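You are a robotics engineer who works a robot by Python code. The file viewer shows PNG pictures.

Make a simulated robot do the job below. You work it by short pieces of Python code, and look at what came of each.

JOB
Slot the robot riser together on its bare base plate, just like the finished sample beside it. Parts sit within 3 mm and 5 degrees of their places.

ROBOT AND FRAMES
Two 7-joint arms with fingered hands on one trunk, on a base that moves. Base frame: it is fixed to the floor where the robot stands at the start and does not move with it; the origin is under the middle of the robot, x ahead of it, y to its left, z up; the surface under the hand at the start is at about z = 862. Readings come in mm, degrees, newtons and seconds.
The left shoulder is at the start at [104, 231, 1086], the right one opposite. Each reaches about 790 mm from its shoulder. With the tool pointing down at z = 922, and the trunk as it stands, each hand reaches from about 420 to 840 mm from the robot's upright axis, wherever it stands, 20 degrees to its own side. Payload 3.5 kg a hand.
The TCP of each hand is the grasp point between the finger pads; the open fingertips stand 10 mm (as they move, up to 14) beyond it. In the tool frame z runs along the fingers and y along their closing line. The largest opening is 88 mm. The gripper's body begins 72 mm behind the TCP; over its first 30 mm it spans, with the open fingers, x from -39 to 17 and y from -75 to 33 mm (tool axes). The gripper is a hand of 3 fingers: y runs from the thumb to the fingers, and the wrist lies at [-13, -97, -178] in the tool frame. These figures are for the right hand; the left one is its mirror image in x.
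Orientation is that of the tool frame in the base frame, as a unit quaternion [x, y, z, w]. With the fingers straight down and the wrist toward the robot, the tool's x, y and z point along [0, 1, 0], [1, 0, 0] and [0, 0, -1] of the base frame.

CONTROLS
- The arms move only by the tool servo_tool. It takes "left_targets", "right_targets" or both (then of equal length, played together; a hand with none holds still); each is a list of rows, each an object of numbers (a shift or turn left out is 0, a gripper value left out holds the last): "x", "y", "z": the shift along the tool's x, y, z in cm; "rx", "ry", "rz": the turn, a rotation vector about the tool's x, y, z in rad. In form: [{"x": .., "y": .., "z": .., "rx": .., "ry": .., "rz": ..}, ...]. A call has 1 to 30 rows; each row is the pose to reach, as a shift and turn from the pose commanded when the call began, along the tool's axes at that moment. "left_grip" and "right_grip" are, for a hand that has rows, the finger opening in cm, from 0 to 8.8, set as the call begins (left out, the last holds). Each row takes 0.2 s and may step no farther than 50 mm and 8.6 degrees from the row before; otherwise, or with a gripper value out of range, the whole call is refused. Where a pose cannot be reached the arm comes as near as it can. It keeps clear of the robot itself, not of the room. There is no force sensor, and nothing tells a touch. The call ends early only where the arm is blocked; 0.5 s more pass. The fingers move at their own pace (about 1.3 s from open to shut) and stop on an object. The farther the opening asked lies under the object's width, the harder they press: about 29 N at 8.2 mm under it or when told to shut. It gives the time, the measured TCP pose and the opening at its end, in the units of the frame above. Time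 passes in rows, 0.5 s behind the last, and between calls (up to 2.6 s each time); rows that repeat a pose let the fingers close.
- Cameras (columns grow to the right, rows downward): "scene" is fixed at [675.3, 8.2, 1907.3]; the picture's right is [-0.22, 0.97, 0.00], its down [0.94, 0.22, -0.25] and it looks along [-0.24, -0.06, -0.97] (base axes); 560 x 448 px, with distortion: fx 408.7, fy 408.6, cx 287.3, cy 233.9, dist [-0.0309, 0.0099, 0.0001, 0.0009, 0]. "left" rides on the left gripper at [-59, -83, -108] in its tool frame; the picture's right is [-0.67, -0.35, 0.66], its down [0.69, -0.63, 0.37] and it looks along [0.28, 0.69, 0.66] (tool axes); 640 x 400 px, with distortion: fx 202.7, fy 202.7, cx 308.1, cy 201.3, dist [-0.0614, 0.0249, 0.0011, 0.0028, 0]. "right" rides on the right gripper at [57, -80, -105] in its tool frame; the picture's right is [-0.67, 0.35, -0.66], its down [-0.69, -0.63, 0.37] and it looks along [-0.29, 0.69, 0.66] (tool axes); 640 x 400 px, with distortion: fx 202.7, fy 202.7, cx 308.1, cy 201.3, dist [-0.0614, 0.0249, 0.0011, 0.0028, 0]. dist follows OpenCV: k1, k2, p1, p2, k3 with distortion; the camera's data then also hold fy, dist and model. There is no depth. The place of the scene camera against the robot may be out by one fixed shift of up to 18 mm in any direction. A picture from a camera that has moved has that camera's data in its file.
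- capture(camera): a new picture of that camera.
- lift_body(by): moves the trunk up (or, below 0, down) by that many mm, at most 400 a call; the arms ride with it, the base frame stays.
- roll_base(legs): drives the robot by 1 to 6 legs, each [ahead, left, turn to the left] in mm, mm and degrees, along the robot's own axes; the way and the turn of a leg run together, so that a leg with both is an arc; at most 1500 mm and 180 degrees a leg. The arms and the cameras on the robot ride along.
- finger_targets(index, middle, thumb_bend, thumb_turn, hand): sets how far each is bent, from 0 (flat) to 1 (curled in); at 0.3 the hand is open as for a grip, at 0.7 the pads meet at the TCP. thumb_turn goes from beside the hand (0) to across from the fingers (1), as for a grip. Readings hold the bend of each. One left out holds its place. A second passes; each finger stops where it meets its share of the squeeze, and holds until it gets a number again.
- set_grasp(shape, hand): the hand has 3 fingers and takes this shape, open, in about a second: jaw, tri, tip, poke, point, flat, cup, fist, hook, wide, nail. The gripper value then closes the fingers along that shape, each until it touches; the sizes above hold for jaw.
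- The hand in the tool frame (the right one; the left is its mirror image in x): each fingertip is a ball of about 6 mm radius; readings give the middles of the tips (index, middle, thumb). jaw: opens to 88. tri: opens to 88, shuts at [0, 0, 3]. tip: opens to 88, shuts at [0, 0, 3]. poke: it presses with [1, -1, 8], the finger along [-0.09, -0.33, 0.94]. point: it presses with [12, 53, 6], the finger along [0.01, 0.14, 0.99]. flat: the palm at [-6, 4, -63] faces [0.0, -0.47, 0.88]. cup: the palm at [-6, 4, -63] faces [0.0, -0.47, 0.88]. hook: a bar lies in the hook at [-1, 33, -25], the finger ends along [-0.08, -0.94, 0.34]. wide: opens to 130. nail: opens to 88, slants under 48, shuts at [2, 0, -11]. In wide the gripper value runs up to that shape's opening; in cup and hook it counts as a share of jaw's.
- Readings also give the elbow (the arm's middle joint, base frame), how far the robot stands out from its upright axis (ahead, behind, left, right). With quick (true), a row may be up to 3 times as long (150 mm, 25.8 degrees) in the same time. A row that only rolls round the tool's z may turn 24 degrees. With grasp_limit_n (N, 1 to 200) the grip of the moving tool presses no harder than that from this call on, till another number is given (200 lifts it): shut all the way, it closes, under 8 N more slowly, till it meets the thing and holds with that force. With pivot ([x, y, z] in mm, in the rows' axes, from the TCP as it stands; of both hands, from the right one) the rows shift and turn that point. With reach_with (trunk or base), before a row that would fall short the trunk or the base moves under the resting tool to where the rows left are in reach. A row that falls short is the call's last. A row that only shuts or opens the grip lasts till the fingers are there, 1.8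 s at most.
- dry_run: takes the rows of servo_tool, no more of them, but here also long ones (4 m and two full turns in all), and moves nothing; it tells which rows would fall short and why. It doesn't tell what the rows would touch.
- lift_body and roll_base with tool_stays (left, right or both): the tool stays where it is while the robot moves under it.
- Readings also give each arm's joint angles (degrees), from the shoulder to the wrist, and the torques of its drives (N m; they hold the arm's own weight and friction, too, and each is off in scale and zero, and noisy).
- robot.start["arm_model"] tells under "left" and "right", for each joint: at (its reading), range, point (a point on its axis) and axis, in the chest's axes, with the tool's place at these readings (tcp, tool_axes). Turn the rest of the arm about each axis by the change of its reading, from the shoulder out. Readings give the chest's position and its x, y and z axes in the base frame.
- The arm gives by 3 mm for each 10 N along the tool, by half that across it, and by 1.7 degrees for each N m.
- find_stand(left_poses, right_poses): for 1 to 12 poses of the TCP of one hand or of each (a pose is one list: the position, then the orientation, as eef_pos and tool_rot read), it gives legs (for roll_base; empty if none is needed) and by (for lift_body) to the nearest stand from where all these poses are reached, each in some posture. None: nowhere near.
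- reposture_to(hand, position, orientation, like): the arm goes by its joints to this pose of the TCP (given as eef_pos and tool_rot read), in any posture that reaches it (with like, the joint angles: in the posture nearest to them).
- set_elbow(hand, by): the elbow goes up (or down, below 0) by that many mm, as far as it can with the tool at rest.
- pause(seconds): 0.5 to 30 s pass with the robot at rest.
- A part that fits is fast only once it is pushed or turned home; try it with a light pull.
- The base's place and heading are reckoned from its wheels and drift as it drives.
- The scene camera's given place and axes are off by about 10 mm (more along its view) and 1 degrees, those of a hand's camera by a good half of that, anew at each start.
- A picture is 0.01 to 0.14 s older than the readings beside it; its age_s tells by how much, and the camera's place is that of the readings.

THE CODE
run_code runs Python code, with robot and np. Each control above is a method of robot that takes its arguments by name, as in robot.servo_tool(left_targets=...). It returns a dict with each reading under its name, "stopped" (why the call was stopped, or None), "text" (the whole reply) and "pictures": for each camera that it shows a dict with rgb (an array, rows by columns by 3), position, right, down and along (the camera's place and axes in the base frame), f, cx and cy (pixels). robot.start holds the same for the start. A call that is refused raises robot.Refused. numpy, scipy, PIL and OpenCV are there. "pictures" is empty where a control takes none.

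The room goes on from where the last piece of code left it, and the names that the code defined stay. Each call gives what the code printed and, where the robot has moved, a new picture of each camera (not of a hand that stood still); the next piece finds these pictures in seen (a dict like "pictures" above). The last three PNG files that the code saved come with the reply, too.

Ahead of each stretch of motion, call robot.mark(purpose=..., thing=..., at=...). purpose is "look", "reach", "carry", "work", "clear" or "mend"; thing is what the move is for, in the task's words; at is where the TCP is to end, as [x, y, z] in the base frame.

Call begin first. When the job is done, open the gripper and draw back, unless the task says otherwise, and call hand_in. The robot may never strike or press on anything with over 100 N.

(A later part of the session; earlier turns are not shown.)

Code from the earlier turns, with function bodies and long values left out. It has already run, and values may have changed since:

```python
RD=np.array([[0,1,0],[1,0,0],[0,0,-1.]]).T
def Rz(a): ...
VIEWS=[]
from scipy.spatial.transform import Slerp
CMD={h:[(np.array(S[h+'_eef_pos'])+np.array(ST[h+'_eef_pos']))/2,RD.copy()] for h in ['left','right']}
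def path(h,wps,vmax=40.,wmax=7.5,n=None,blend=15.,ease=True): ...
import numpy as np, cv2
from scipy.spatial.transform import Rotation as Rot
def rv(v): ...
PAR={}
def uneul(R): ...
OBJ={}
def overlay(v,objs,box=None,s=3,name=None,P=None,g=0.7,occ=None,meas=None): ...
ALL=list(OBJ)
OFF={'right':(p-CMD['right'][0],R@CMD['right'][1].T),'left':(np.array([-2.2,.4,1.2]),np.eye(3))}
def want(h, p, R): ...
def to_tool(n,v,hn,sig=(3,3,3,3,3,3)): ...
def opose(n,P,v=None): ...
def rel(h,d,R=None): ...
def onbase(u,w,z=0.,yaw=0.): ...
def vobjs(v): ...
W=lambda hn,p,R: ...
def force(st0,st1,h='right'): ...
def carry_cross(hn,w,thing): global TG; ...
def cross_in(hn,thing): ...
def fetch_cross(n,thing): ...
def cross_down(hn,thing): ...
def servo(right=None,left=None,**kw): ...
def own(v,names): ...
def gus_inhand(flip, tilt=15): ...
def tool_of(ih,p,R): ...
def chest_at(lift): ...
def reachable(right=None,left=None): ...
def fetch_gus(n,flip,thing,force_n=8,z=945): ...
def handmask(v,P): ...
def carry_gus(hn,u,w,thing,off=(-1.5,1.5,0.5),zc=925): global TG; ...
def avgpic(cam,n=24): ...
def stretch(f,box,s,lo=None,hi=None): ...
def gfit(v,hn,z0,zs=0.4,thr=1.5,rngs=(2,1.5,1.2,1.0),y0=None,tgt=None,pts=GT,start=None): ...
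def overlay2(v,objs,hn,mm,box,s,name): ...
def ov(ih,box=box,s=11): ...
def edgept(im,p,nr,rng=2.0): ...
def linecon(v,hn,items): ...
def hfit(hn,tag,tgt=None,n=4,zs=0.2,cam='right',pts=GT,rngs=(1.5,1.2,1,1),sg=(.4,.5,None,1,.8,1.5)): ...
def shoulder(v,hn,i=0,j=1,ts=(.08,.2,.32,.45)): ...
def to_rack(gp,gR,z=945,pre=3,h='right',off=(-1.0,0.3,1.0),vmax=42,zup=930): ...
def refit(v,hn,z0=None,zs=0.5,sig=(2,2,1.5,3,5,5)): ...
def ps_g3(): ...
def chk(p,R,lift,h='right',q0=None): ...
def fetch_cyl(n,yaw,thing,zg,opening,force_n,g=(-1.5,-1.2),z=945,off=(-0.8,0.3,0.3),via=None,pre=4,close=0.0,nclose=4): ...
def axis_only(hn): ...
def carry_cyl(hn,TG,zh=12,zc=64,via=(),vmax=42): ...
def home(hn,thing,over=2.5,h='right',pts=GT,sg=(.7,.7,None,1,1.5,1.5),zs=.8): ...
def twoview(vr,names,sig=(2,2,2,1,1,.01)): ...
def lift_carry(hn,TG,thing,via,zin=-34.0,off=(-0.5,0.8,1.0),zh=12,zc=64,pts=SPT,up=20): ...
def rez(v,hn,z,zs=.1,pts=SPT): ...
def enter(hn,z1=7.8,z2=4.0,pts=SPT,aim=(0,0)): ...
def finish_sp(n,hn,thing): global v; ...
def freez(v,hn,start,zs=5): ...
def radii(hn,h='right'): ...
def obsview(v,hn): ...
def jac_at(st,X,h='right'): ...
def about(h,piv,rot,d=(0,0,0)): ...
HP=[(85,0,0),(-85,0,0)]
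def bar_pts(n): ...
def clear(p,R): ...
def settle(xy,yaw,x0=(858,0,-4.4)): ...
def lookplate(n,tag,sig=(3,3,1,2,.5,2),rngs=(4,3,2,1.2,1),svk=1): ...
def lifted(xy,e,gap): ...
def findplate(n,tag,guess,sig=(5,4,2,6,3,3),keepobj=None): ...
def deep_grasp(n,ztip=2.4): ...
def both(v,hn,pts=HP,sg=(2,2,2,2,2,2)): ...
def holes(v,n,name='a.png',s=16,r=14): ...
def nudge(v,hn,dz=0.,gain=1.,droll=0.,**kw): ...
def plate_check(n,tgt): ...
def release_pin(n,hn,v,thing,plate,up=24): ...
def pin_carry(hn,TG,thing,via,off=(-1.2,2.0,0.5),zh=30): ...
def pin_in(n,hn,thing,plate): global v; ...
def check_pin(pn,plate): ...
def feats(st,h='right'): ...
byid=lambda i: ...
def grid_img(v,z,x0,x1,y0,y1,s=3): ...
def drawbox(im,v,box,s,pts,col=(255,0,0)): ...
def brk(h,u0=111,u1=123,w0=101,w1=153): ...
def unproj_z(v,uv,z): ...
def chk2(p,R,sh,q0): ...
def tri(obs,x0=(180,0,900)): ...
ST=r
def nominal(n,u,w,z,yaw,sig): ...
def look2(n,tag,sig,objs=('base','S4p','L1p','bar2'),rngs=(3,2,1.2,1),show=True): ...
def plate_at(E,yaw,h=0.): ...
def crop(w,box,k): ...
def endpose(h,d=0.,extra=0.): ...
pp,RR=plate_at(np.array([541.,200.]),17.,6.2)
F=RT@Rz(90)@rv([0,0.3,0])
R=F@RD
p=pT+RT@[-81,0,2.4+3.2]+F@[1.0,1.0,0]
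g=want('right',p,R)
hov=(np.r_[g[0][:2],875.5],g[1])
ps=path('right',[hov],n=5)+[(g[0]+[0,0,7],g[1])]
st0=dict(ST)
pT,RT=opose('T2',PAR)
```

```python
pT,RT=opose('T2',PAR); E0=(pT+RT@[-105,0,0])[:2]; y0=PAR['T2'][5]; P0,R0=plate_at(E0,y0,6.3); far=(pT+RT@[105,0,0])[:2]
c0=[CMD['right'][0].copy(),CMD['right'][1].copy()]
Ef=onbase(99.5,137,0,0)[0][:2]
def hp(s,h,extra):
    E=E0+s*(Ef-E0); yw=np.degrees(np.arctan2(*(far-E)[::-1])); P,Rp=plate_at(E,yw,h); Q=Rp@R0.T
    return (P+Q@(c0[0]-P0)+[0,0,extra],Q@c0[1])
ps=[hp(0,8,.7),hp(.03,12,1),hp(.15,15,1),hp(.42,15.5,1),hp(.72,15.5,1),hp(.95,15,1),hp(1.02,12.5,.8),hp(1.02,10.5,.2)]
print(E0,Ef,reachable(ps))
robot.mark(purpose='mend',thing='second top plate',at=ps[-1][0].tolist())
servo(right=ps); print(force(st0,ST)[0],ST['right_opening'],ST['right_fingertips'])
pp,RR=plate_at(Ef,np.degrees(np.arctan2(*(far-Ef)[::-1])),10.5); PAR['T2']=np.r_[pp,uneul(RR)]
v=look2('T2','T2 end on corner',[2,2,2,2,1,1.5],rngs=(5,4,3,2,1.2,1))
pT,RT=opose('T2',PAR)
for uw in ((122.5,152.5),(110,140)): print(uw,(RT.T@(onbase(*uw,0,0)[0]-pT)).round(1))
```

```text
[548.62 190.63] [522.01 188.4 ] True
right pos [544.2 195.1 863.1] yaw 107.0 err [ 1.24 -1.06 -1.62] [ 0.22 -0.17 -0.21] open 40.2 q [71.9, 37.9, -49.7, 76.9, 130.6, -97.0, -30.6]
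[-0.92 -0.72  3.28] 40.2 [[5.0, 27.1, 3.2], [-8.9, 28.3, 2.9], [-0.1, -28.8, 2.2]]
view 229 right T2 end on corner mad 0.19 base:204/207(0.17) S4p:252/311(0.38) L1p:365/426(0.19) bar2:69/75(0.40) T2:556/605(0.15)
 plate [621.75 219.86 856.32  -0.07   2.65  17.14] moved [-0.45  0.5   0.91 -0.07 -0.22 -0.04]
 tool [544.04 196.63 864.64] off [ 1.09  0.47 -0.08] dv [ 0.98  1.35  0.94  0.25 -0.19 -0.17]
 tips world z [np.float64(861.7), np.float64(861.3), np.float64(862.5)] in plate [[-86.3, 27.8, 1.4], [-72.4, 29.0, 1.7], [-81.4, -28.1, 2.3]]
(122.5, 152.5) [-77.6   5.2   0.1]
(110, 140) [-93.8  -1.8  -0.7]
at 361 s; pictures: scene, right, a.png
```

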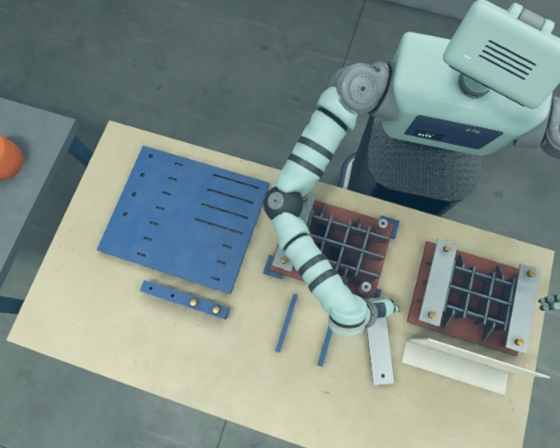

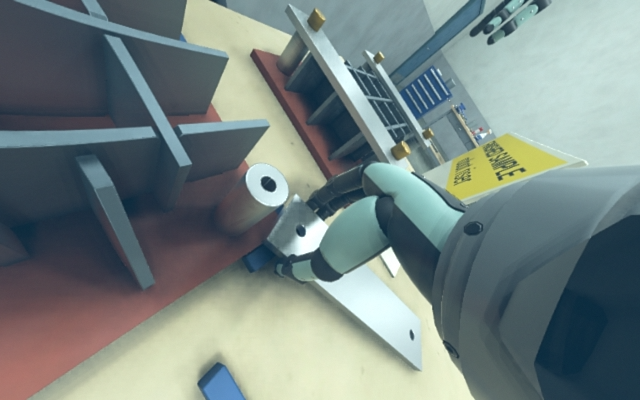

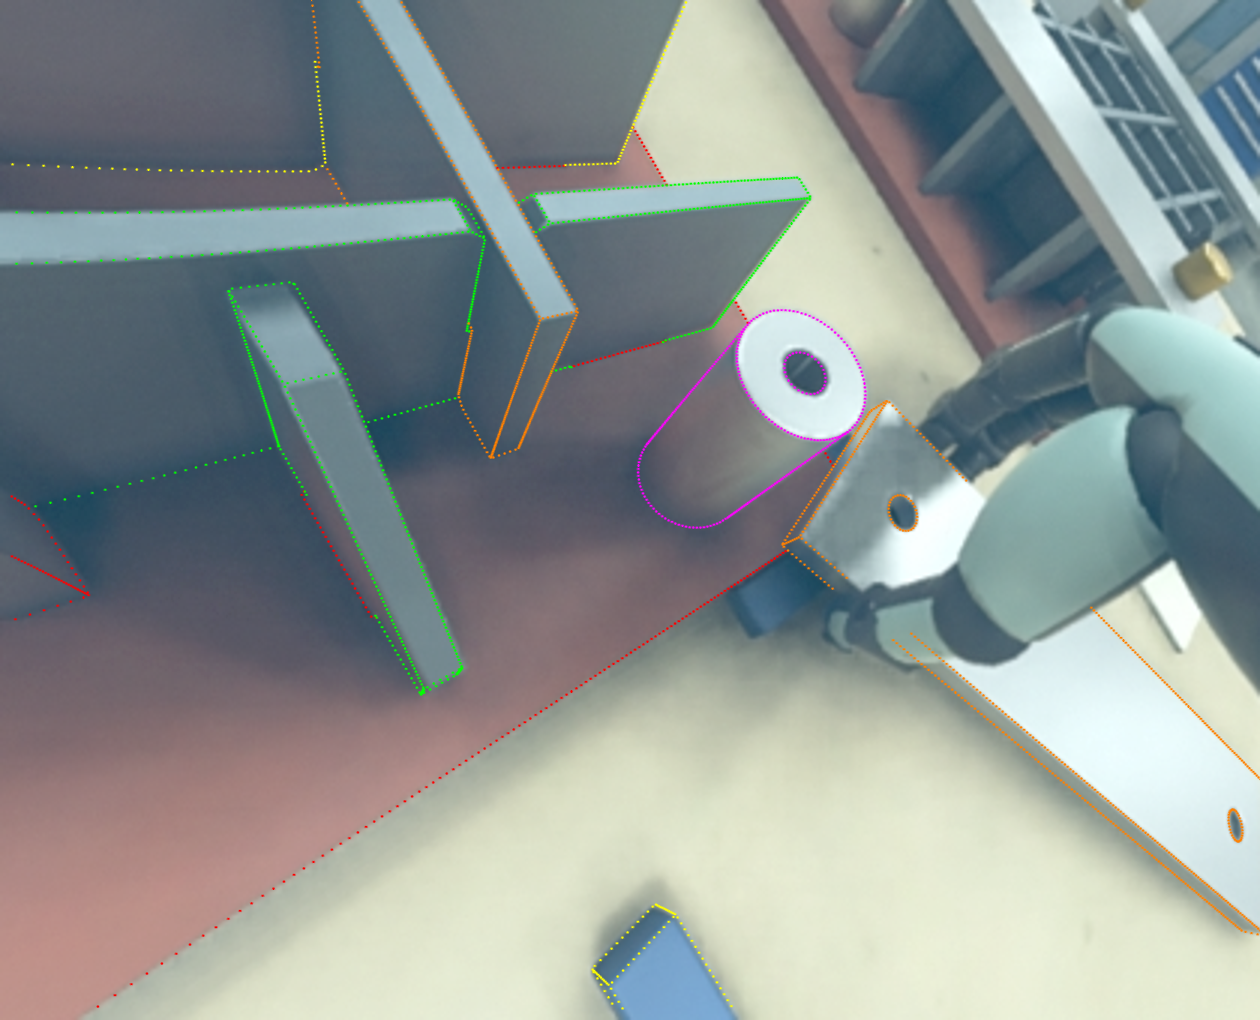

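```python
Ee=(pT+RT@[-105,0,0])[:2]; yw=PAR['T2'][5]; pp,RR=plate_at(Ee,yw,10.55); PAR['T2']=np.r_[pp,uneul(RR)]
def deep2(n,ztip):
    pT,RT=opose(n,PAR); F=RT@Rz(90)@rv([0.3,0.6,0]); return pT+RT@[0,0,ztip+3.0]+F@[1.0,1.0,0],F@RD
p,R=deep2('T2',2.2); g=want('right',p,R); print(p,g[0])
robot.mark(purpose='reach',thing='second top plate',at=p.tolist())
servo(right=[rel('right',[0,0,-1.2])]*2,right_grip=5.8); print(ST['right_opening'],ST['right_fingertips'])
ps=path('right',[(CMD['right'][0]+(g[0]-CMD['right'][0])*.3+[0,0,4],g[1]),(g[0]+[0,0,4],g[1])],vmax=30)
print(reachable(ps)); servo(right=ps); st0=dict(ST)
v=look2('T2','above T2 middle',[1,1,.5,.5,.3,.5])
pT,RT=opose('T2',PAR)
for uw in ((122.5,152.5),(110,140)): print(uw,(RT.T@(onbase(*uw,0,0)[0]-pT)).round(1))
for n in ('L2p','L1p','C4p','T1p','S4p','S3p'): 
    e=np.array([x for x in OBJ[n]['edges']]) if isinstance(OBJ[n],dict) and 'edges' in OBJ[n] else None
    print(n,type(OBJ[n]),list(OBJ[n].keys()) if isinstance(OBJ[n],dict) else '',PAR[n])
```

```text
[620.73 220.6  860.67] [619.64 220.13 860.76]
right pos [543.6 196.3 864.6] yaw 107.0 err [0.64 0.14 1.08] [ 0.22 -0.17 -0.21] open 50.7 q [71.9, 37.6, -49.7, 76.4, 130.5, -97.1, -30.9]
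50.7 [[4.6, 30.2, 2.7], [-9.1, 31.1, 3.9], [-0.3, -33.4, 2.7]]
True
right pos [619.5 218.7 864.7] yaw 107.3 err [-0.14 -1.43 -0.06] [ 0.   -0.   -0.19] open 59.5 q [84.5, 21.3, -49.0, 37.2, 132.9, -105.5, -45.0]
view 230 right above T2 middle mad 0.20 base:139/152(0.19) S4p:243/264(0.41) L1p:42/42(0.27) bar2:81/202(0.43) T2:635/660(0.14)
 plate [621.55 219.3  855.63   0.12   2.42  16.86] moved [-0.18 -0.56  0.2   0.12 -0.46 -0.27]
 tool [620.51 219.35 865.11] off [ 0.87 -0.78  0.35] dv [ 1.39  0.27  0.21  0.12 -0.24 -0.37]
 tips world z [np.float64(862.1), np.float64(860.0), np.float64(862.4)] in plate [[-6.7, 34.9, 6.1], [7.6, 35.3, 4.6], [-0.8, -34.9, 6.8]]
(122.5, 152.5) [-77.3   5.3   1.1]
(110, 140) [-93.5  -1.8   0.4]
L2p <class 'tuple'>  [411.72  59.68 860.07   0.05   0.17  -4.82]
L1p <class 'tuple'>  [461.88  55.45 859.98   0.07  -0.48  -4.67]
C4p <class 'tuple'>  [417.84 134.17 860.12   0.07  -0.13  85.31]
T1p <class 'tuple'>  [403.32 -45.1  909.8    0.13   0.01 174.9 ]
S4p <class 'tuple'>  [504.8  157.76 860.2    0.1    0.04 104.38]
S3p <class 'tuple'>  [336.15 171.01 860.3   -0.37   0.01  70.38]
at 363 s; pictures: scene, right, a.png
```

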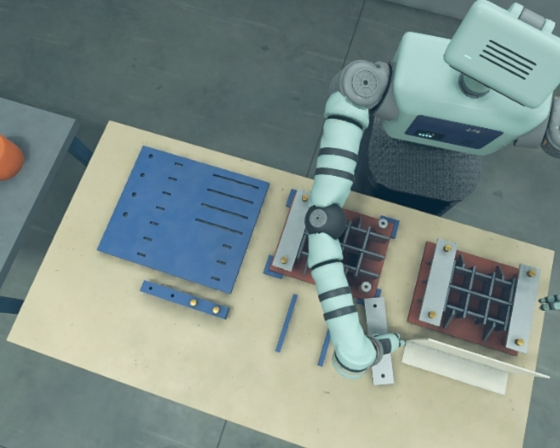

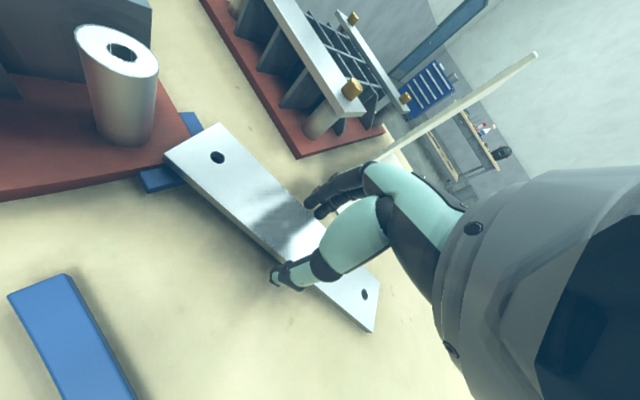

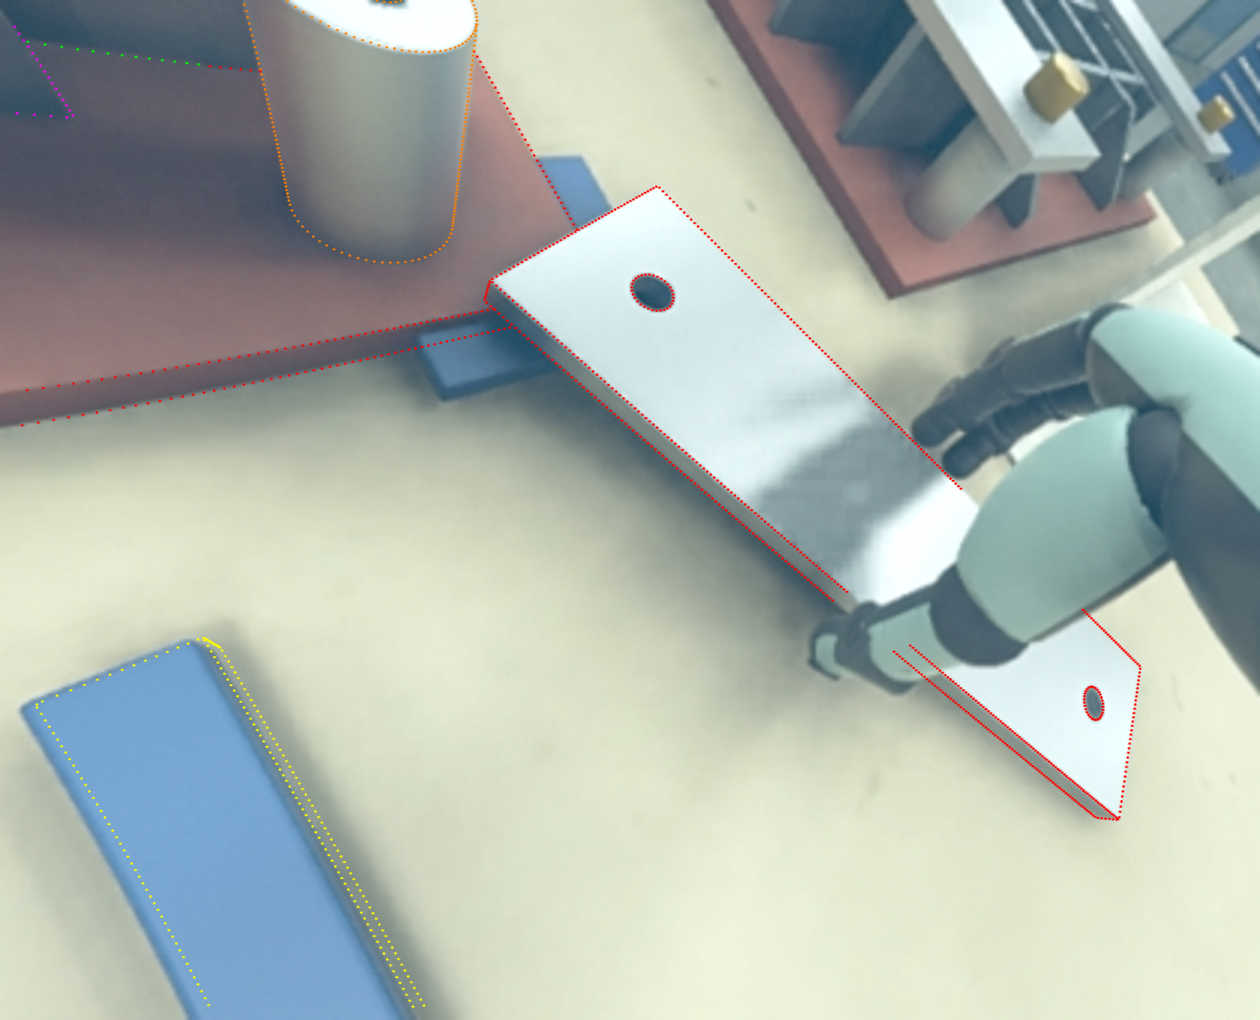

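```python
def ext(n):
    out=[]
    def rec(x):
        if isinstance(x,np.ndarray) and x.ndim>=1 and x.shape[-1]==3: out.append(x.reshape(-1,3))
        elif isinstance(x,(list,tuple)):
            for y in x: rec(y)
    rec(OBJ[n][0]); a=np.vstack(out); return a.min(0),a.max(0)
for n in ('L2p','C4p','S4p','T2'):
    try: print(n,ext(n))
    except Exception as e: print(n,e)
q=(CMD['right'][0]+[0,0.7,-4.4],CMD['right'][1])
robot.mark(purpose='reach',thing='second top plate',at=(q[0]+OFF['right'][0]).tolist())
servo(right=[q]); print(force(st0,ST)[0],ST['right_fingertips'])
servo(right=[CMD['right']],right_grip=0,grasp_limit_n=20); print(force(st0,ST)[0],ST['right_opening'],ST['right_fingertips'])
v=look2('T2','deep grasp T2',[1.5,1.5,.5,.7,.3,1])
```

```text
L2p need at least one array to concatenate
C4p need at least one array to concatenate
S4p need at least one array to concatenate
T2 need at least one array to concatenate
right pos [620.6 220.5 860.7] yaw 107.3 err [ 0.96 -0.33  0.34] [ 0.12  0.01 -0.19] open 59.3 q [84.7, 20.4, -48.9, 35.4, 132.7, -105.4, -46.1]
[ 0.86  0.82 -1.94] [[5.2, 34.6, 2.8], [-9.6, 35.7, 3.1], [-0.6, -35.2, 3.2]]
right pos [620.7 220.5 860.3] yaw 107.2 err [ 1.06 -0.33 -0.06] [ 0.24 -0.08 -0.31] open 41.9 q [84.7, 20.4, -48.9, 35.3, 132.7, -105.4, -46.3]
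[ 0.75 -1.4  -1.67] 41.9 [[4.9, 27.0, 2.1], [-8.9, 27.3, 2.9], [0.3, -29.7, 2.8]]
view 231 right deep grasp T2 mad 0.18 base:131/146(0.14) S4p:230/266(0.44) L1p:28/28(0.44) bar2:78/189(0.52) T2:648/676(0.15)
 plate [621.72 219.07 856.12   0.21   2.33  16.8 ] moved [ 0.17 -0.23  0.49  0.09 -0.09 -0.07]
 tool [621.59 220.96 862.01] off [1.95 0.13 1.66] dv [ 1.56  0.58  1.37  0.34 -0.26 -0.35]
 tips world z [np.float64(859.9), np.float64(858.4), np.float64(859.5)] in plate [[-4.8, 28.8, 3.5], [9.0, 29.1, 2.5], [-0.1, -27.9, 3.5]]
at 365 s; pictures: scene, right, a.png
```

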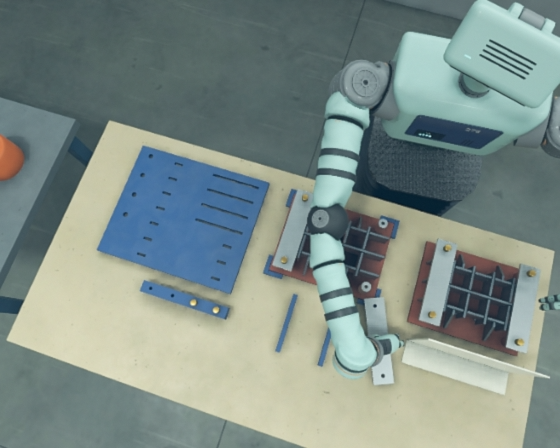

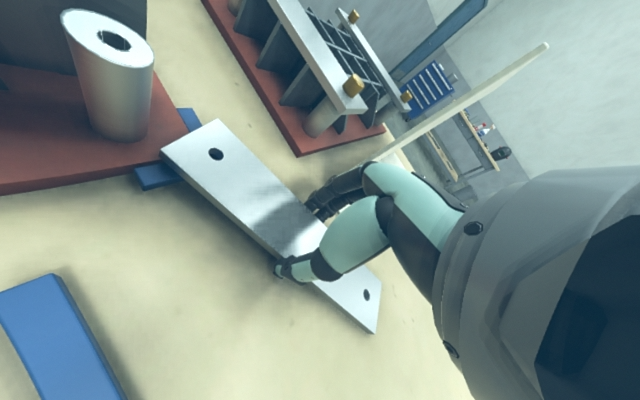

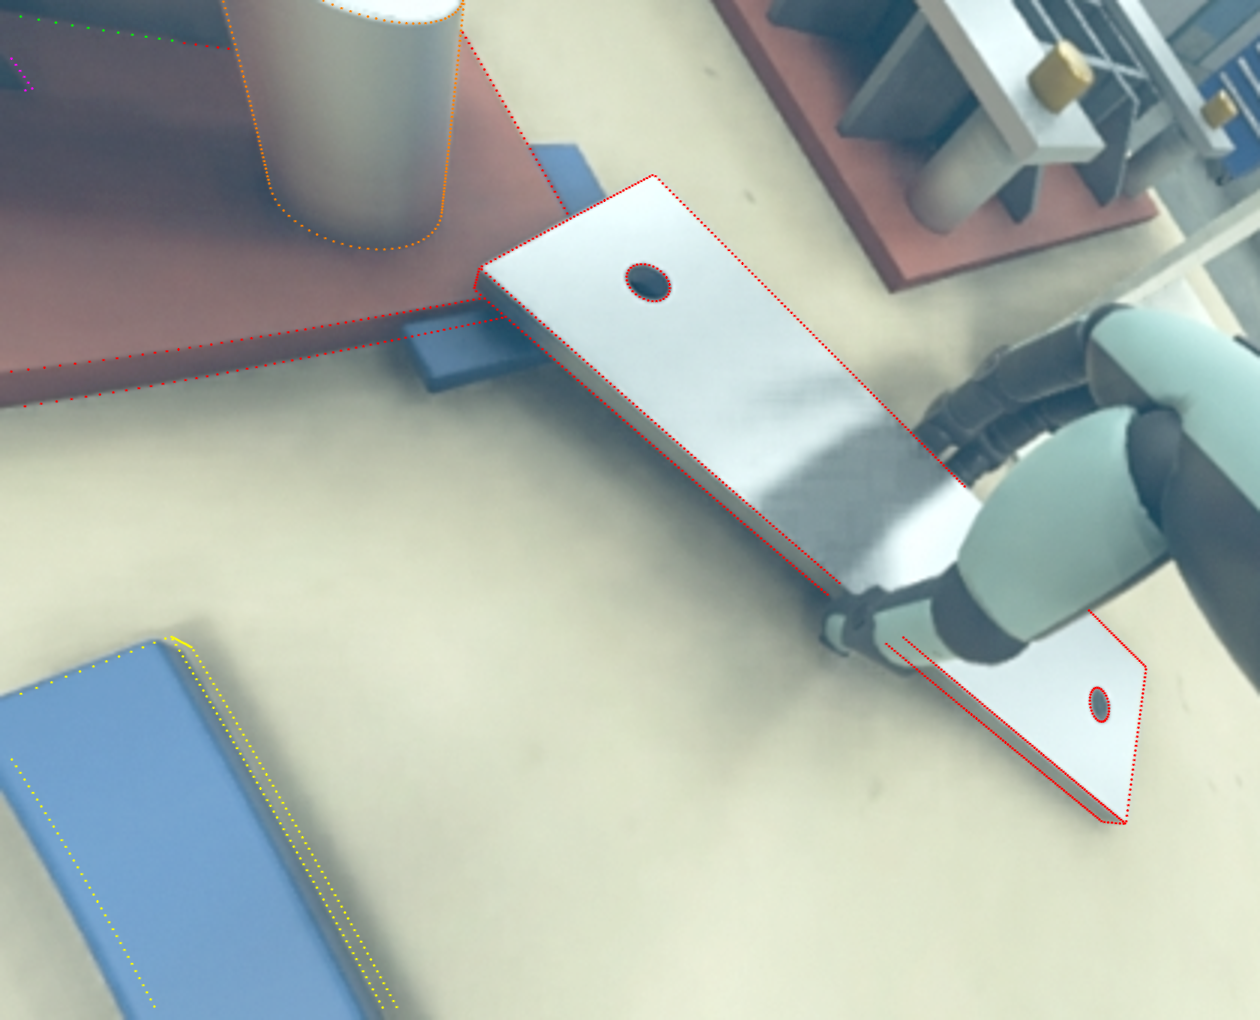

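```python
to_tool('T2',v,'hT2'); ALL.remove('T2'); print(PAR['hT2'])
TG=onbase(0,105,50,0); print(TG)
robot.mark(purpose='carry',thing='second top plate',at=(TG[0]+[0,0,7]).tolist())
c=CMD['right']; yw=PAR['T2'][5]
def lev(k,z):
    Q=Rz(yw)@rv([0,-2.6*k,0])@Rz(-yw); return (c0[0]+[0,0,z],Q@c0[1])
c0=[c[0].copy(),c[1].copy()]
servo(right=[lev(0,2),lev(.15,6),lev(.5,12),lev(.8,18),lev(1,22)]); print(force(st0,ST)[0],ST['right_opening'],ST['right_fingertips'])
v=hfit('hT2','T2 lifted',n=4,zs=2,rngs=(5,4,3,2,1.2,1),sg=(2,2,None,3,3,3),pts=HP)
overlay(v,v['objs'],(0,60,420,400),3,'a.png',occ=v['objs'])
```

```text
[ -1.78   0.09  -5.92   0.78  -0.85 -90.08]
(array([420.24, 164.63, 910.02]), array([[ 1.  ,  0.08,  0.  ],
       [-0.08,  1.  , -0.  ],
       [-0.  , -0.  ,  1.  ]]))
right pos [620.6 220.6 882.9] yaw 107.4 err [ 0.96 -0.23  0.54] [ 0.08  0.18 -0.07] open 39.2 q [84.0, 24.2, -48.3, 44.2, 132.0, -104.1, -42.5]
[-0.39  0.33  6.67] 39.2 [[5.0, 26.8, 4.4], [-8.4, 25.7, 3.5], [-0.3, -31.1, 2.2]]
 view 232 fit 667/676 mad 0.12 in hand [ -1.85   0.23  -7.08   0.76  -0.1  -90.  ] off [1.51 0.14 0.81]
 vs target [196.06  70.61 -33.85  -0.07   0.83  21.71] pts [[190.02, 102.05, -35.09], [202.1, 39.17, -32.62]]
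 tips in part [[-4.8, 28.7, 2.3], [8.6, 27.6, 3.2], [0.5, -29.2, 5.3]]
at 367 s; pictures: scene, right, a.png
```

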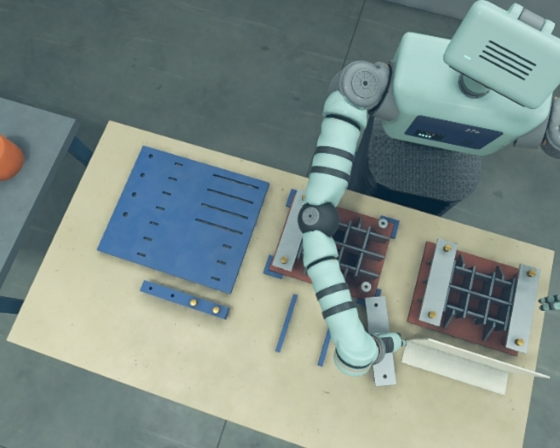

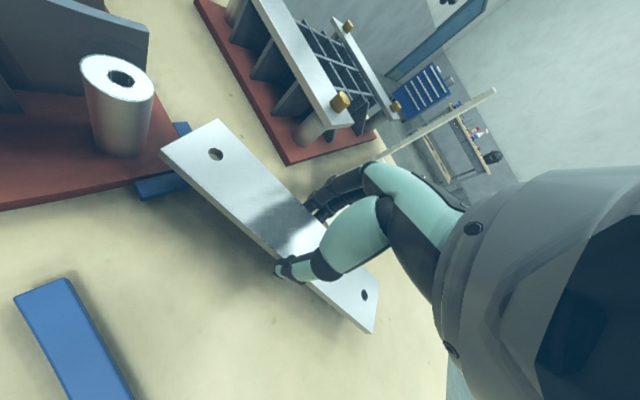

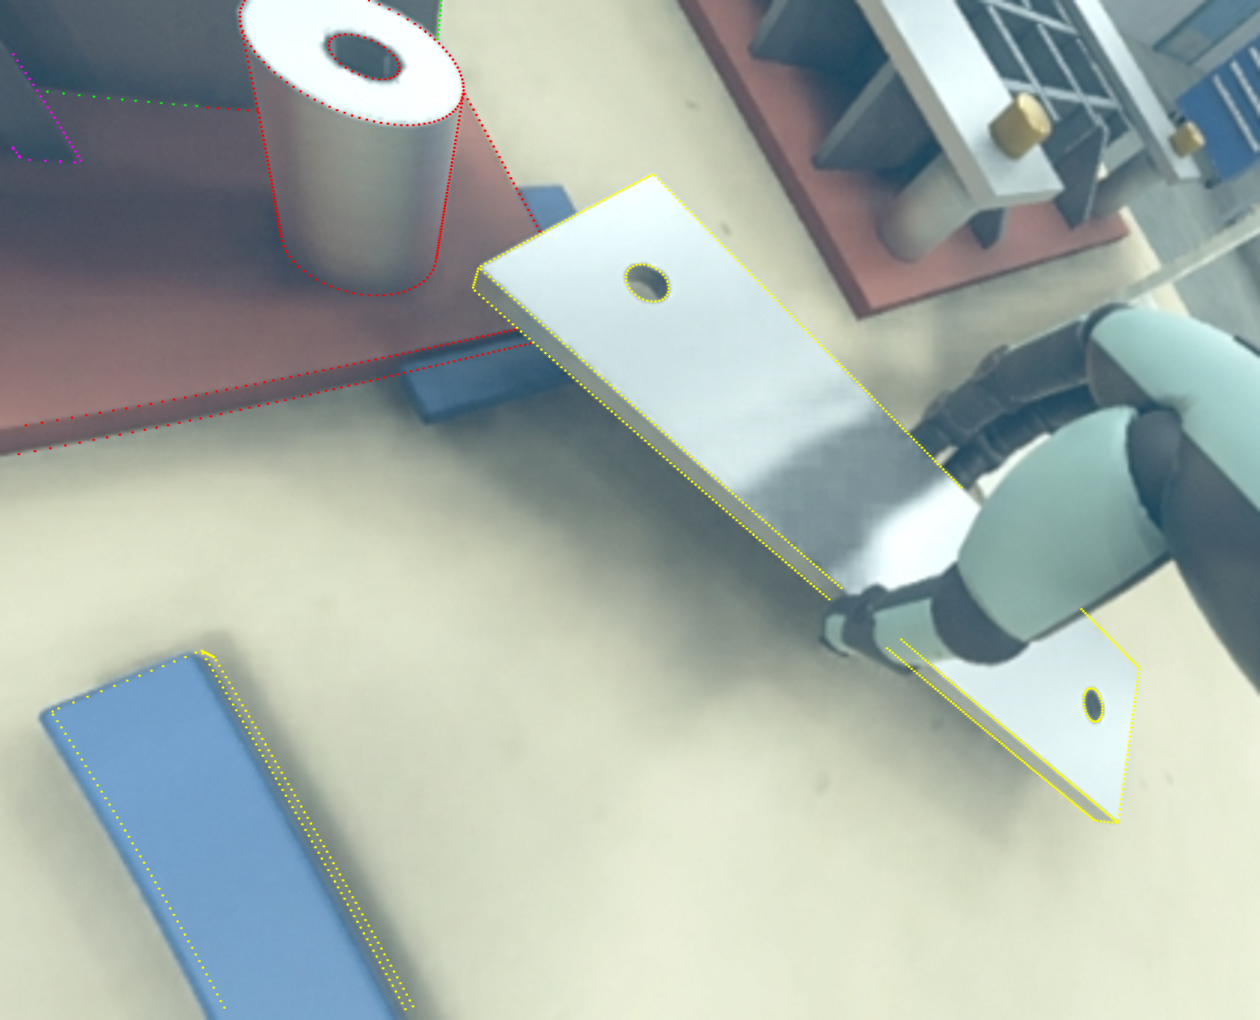

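```python
for i in range(163,194):
    if 'held' in VIEWS[i]: print(i,VIEWS[i]['tag'],VIEWS[i]['held'][1])
pc,Rc=opose('hT2',PAR,v); print(pc,uneul(Rc))
yT=uneul(TG[1])[2]
wps=[W('hT2',np.r_[pc[:2],918],Rz(16)),W('hT2',np.r_[pc[:2]+[-22,-10],926],Rz(13)),W('hT2',np.r_[TG[0][:2]+[60,2],926],Rz(yT+2)),W('hT2',TG[0]+[0,0,13],TG[1])]
ps=path('right',wps,vmax=20,blend=10); print(len(ps),reachable(ps))
for q in ps: print(q[0].round(1),round(uneul(q[1]@RD.T)[2],1))
```

```text
165 T1 lifted [ -1.64  -1.42 -11.21   0.37   0.25  89.53]
166 T1 lifted 2 [ -1.65  -1.4  -11.18   0.33   0.18  89.55]
181 T1 lifted deep [-0.38 -0.73 -6.09 -0.08 -0.25 90.39]
182 T1 mid [-0.68  0.12 -6.41 -0.17 -1.02 88.35]
183 T1 hover [-0.59 -0.46 -7.07 -0.49  0.42 90.21]
185 T1 low [-0.64 -0.39 -7.11 -0.54  0.44 90.07]
187 T1 landed [-0.8   0.45 -7.11 -0.73  0.38 88.12]
189 T1 landed 2 [-0.82  0.08 -7.09 -0.65  0.55 88.76]
191 T1 landed 3 [-0.74 -0.64 -6.94 -0.34  0.53 90.33]
193 hT1 nudged [-1.17 -0.8  -7.1   0.16  0.55 90.19]
[621.4  218.99 876.12] [-0.07  0.84 17.03]
14 True
[619.6 220.8 892.1] 107.2
[619.6 220.8 911.6] 106.7
[613.3 217.9 926.1] 105.6
[596.6 210.6 931.5] 103.3
[578.5 203.9 932.2] 100.9
[560.1 197.4 932.2] 98.4
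[541.8 190.8 932.2] 96.0
[523.4 184.3 932.2] 93.6
[505.1 177.7 932.2] 91.2
[486.7 171.2 932.2] 88.7
[467.7 168.  931.7] 87.3
[448.3 167.4 930.7] 86.7
[428.8 166.7 929.7] 86.0
[419.1 166.4 929.3] 85.7
at 367 s; pictures: scene
```

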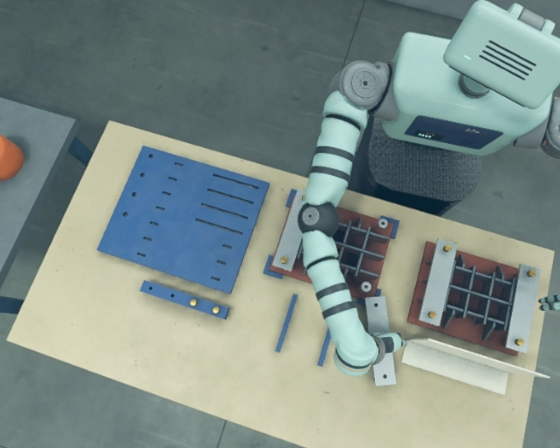

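```python
ps[-1]=(ps[-1][0]+[0,0,-3],ps[-1][1]); ps[-2]=(ps[-2][0]+[0,0,-1],ps[-2][1])
robot.mark(purpose='carry',thing='second top plate',at=(ps[-1][0]+OFF['right'][0]).tolist())
servo(right=ps); print(ST['right_opening'],ST['right_fingertips']); st0=dict(ST)
v=hfit('hT2','T2 hover',n=6,zs=2,rngs=(5,4,3,2,1.2,1),sg=(2,2,None,3,3,3),pts=HP)
overlay(v,v['objs'],(0,0,460,400),3,'b.png',occ=v['objs']); holes(v,'hT2')
```

```text
right pos [419.2 164.5 928.1] yaw 85.8 err [ 0.07 -1.91  1.84] [ 0.01 -0.16  0.04] open 38.6 q [65.1, 62.8, -47.1, 125.3, 114.0, -76.5, 7.4]
38.6 [[6.0, 26.6, 4.5], [-7.4, 25.3, 3.5], [-1.4, -30.8, 3.2]]
 view 233 fit 651/671 mad 0.13 in hand [ -1.96  -0.19  -7.51   0.71  -1.   -88.82] off [ 0.46 -0.45  0.83]
 vs target [-0.55 -0.8   9.6  -0.27 -1.03  1.67] pts [[-0.6, 1.68, 11.13], [-0.5, -3.29, 8.08]]
 tips in part [[-5.5, 28.7, 2.7], [7.8, 27.1, 3.5], [0.7, -28.8, 4.7]]
at 370 s; pictures: scene, right, b.png, a.png
```

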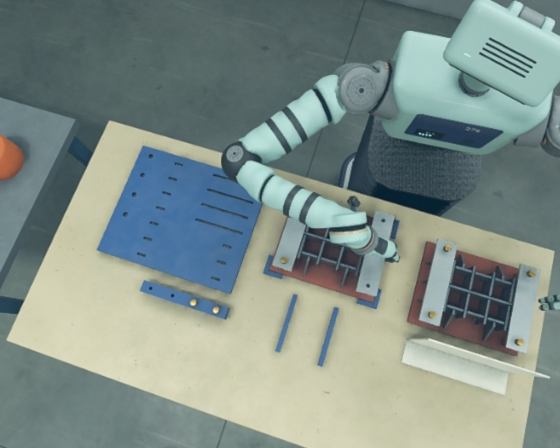

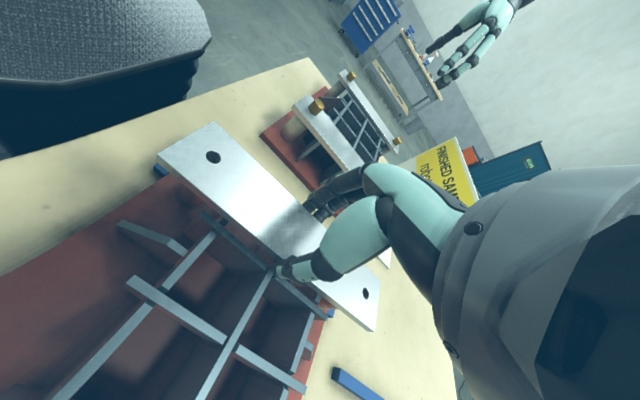

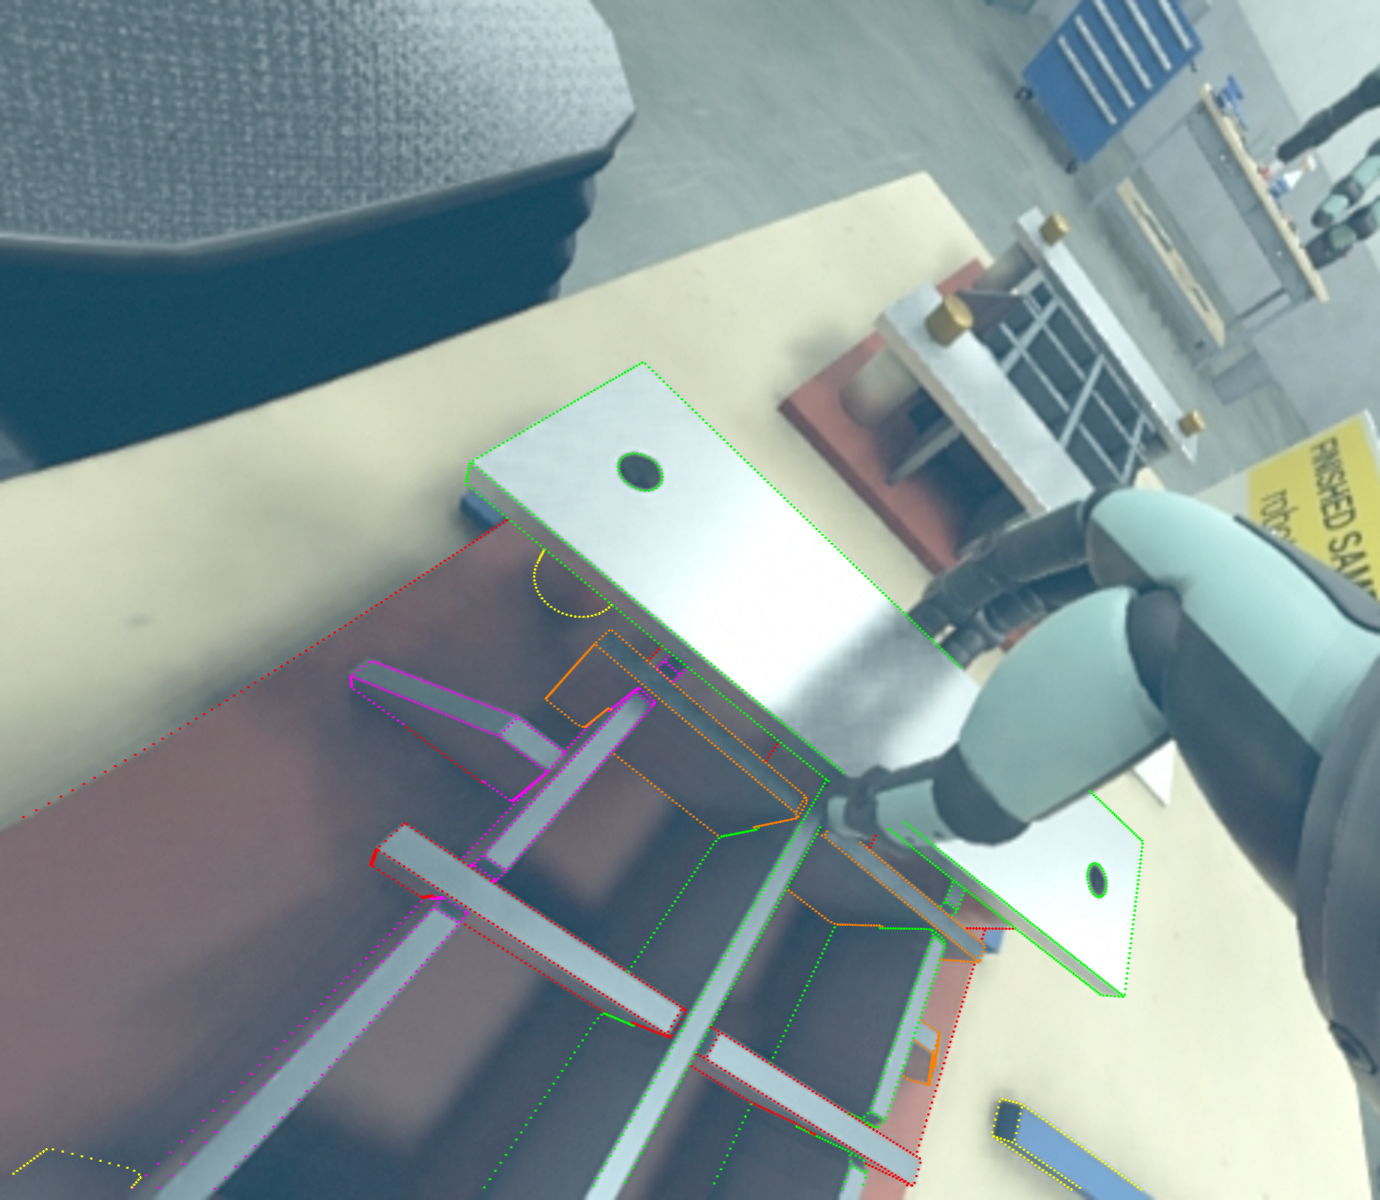

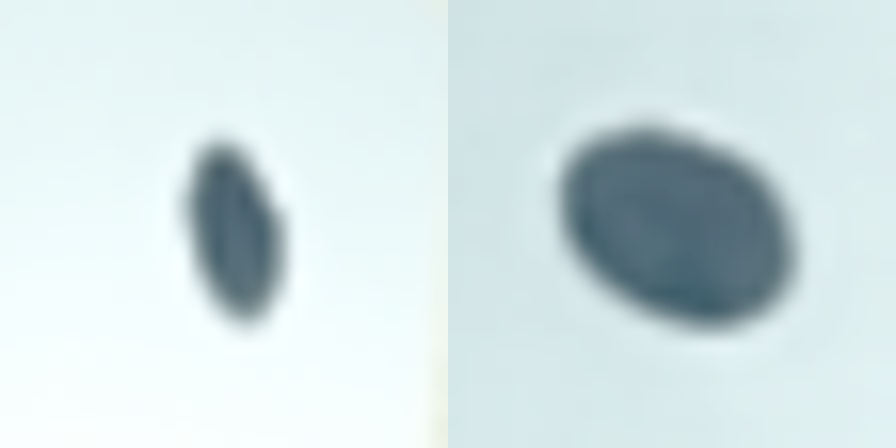

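```python
print(type(OBJ['L2p'][0]), (OBJ['L2p'][0].keys() if isinstance(OBJ['L2p'][0],dict) else ''))
try:
    d=OBJ['L2p'][0]; 
    for k in d: 
        a=np.array(d[k]); print(k,a.shape,a.reshape(-1,a.shape[-1]).min(0),a.reshape(-1,a.shape[-1]).max(0))
except Exception as e: print(e)
sp=[opose(n,PAR)[0]+opose(n,PAR)[1]@[0,0,50] for n in ('S4p','S3p')]; print([ (TG[1].T@(s-TG[0])).round(2) for s in sp])
AIM=TG[0]+TG[1]@[0.2,-0.15,0]
def aim(zc,roll=-2.8): return W('hT2',AIM+[0,0,zc],TG[1]@Rz(0.15)@rv([roll,0,0]))
robot.mark(purpose='carry',thing='second top plate',at=(aim(1.3)[0]+OFF['right'][0]).tolist())
a=aim(3.6); c=CMD['right']; mid=((a[0]+c[0])/2,Slerp([0,1],Rot.from_matrix([c[1],a[1]]))([.6]).as_matrix()[0])
servo(right=[mid,a]); print(force(st0,ST)[0],ST['right_opening'],ST['right_fingertips'])
v=hfit('hT2','T2 low',n=6,zs=2,rngs=(5,4,3,2,1.2,1),sg=(2,2,None,3,3,3),pts=HP)
vl=both(v,'hT2'); overlay(vl,vl['objs'],(0,0,640,400),2,'b.png',occ=vl['objs']); holes(v,'hT2')
```

```text
<class 'str'> 
string indices must be integers, not 'str'
[array([84.91,  0.12,  0.2 ]), array([-84.64,  -0.41,   0.26])]
right pos [421.  167.1 920.2] yaw 84.1 err [ 0.86 -0.22  0.04] [ 0.33 -0.16 -0.15] open 39.0 q [67.2, 61.8, -49.6, 124.5, 112.9, -78.0, 11.1]
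[-0.02 -0.4   0.33] 39.0 [[3.5, 26.4, 3.9], [-10.5, 25.8, 3.5], [0.4, -31.0, 3.1]]
 view 234 fit 655/671 mad 0.14 in hand [ -1.87  -0.32  -7.68   0.9   -0.85 -90.28] off [ 1.81  0.46 -0.51]
 vs target [ 1.6   0.94  2.08 -2.63 -0.03 -1.47] pts [[1.57, -1.24, 2.12], [1.63, 3.12, 2.04]]
 tips in part [[-3.9, 28.3, 3.4], [10.1, 27.8, 3.6], [-0.5, -29.1, 5.0]]
view 234 right T2 low mad 0.18 hT2:650/674(0.18)
view 235 left observer mad 0.29 hT2:276/284(0.29)
 both [ -2.26  -0.64  -7.27   0.42  -0.44 -90.04] [0.05 0.05 0.05 0.11 0.05 0.04]
 vs target [ 1.92  0.57  2.51 -3.11  0.4  -1.23] pts [[1.9, -1.28, 1.92], [1.94, 2.42, 3.1]]
at 372 s; pictures: scene, right, b.png, a.png
```

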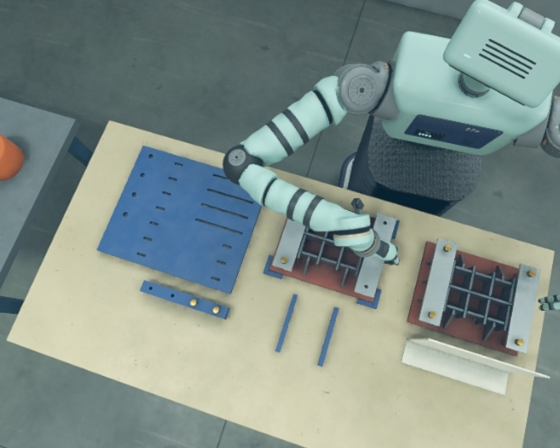

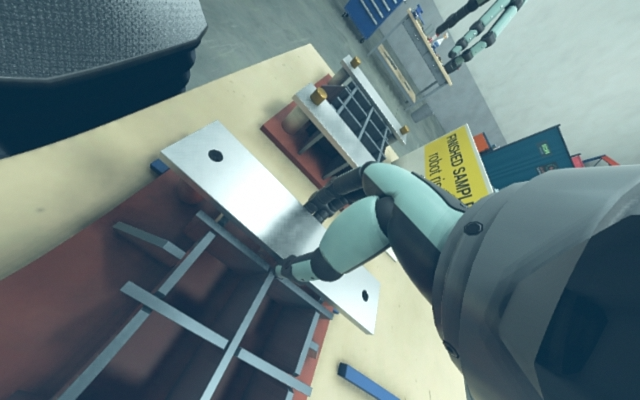

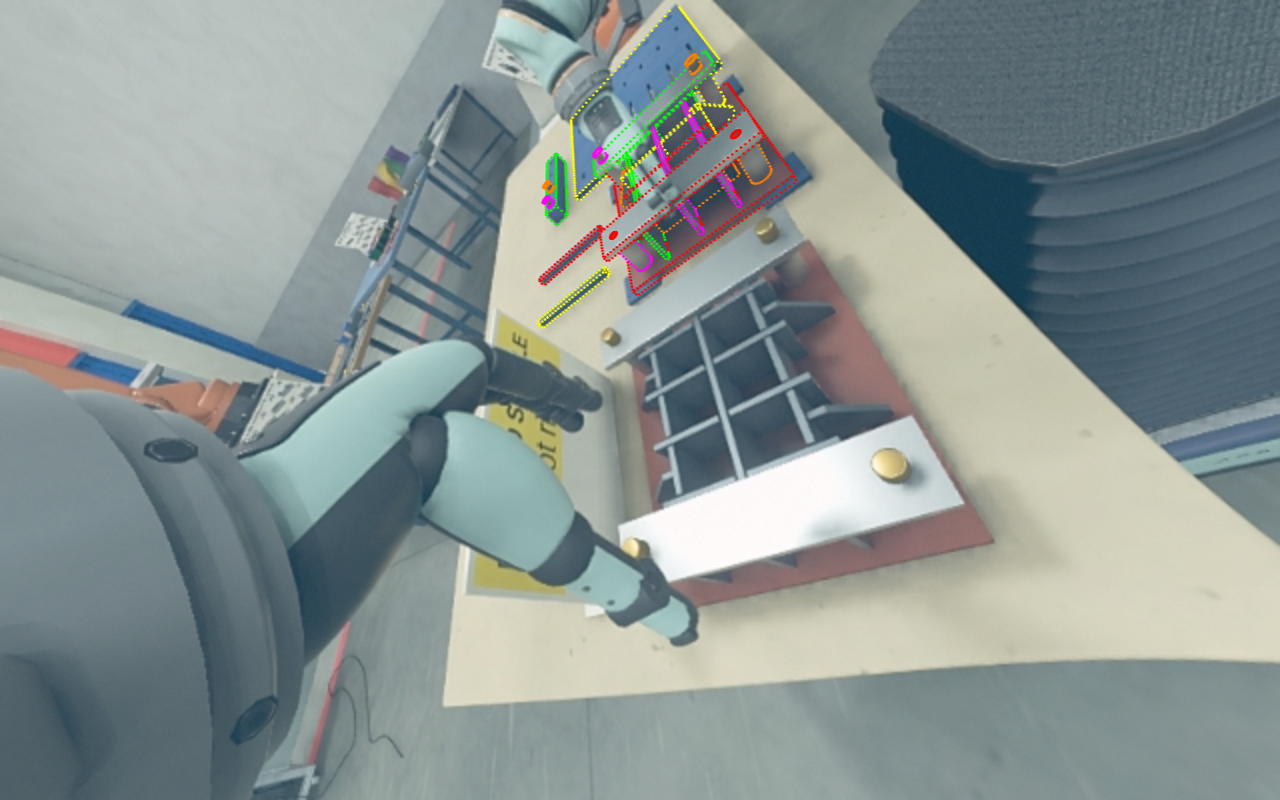

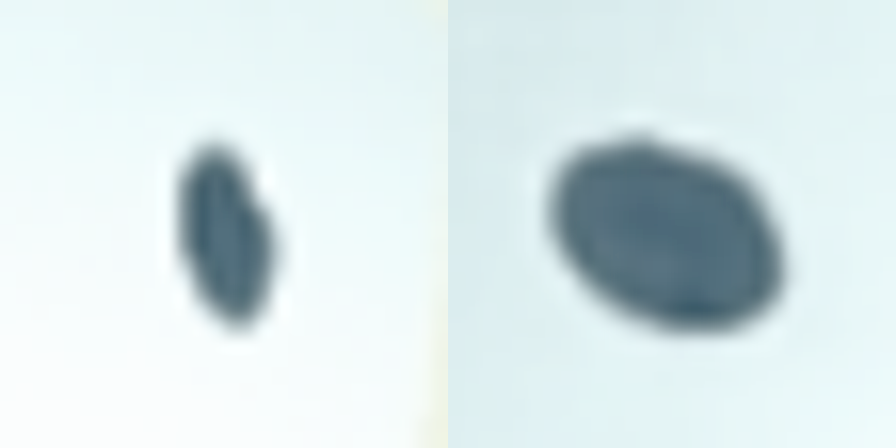

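```python
c=CMD['right']; pc=opose('hT2',PAR,v)[0]; Rc=Rz(0.7); d=TG[1]@np.array([-1.7,-0.8,0])
q=(pc+Rc@(c[0]-pc)+d,Rc@c[1])
servo(right=[(q[0]+[0,0,-.3],q[1]),(q[0]+[0,0,-1.9],q[1])]); print(force(st0,ST)[0],ST['right_opening'],ST['right_fingertips'])
v=hfit('hT2','T2 landed',n=6,zs=2,rngs=(5,4,3,2,1.2,1),sg=(2,2,None,3,3,3),pts=HP)
vl=both(v,'hT2'); holes(v,'hT2')
```

```text
right pos [419.2 165.9 918.7] yaw 84.6 err [ 0.85 -0.74  0.44] [ 0.23 -0.02 -0.28] open 39.0 q [66.9, 61.9, -49.6, 124.7, 113.1, -77.9, 10.6]
[ 0.51  0.88 -1.57] 39.0 [[3.5, 26.4, 3.9], [-10.5, 25.8, 3.5], [0.4, -31.0, 3.1]]
 view 236 fit 654/672 mad 0.15 in hand [ -1.87  -0.31  -7.71   0.88  -1.07 -90.35] off [ 1.23  0.68 -0.09]
 vs target [-0.73  0.27  0.57 -2.7  -0.08 -1.02] pts [[-0.74, -1.23, 0.69], [-0.72, 1.78, 0.45]]
 tips in part [[-3.9, 28.3, 3.4], [10.1, 27.8, 3.6], [-0.4, -29.1, 5.1]]
view 236 right T2 landed mad 0.19 hT2:649/674(0.19)
view 237 left observer mad 0.31 hT2:272/284(0.31)
 both [ -2.33  -0.73  -7.19   0.35  -0.53 -90.03] [0.05 0.05 0.06 0.11 0.05 0.04]
 vs target [-0.31 -0.15  1.11 -3.22  0.48 -0.69] pts [[-0.32, -1.21, 0.4], [-0.3, 0.9, 1.81]]
at 373 s; pictures: scene, a.png
```

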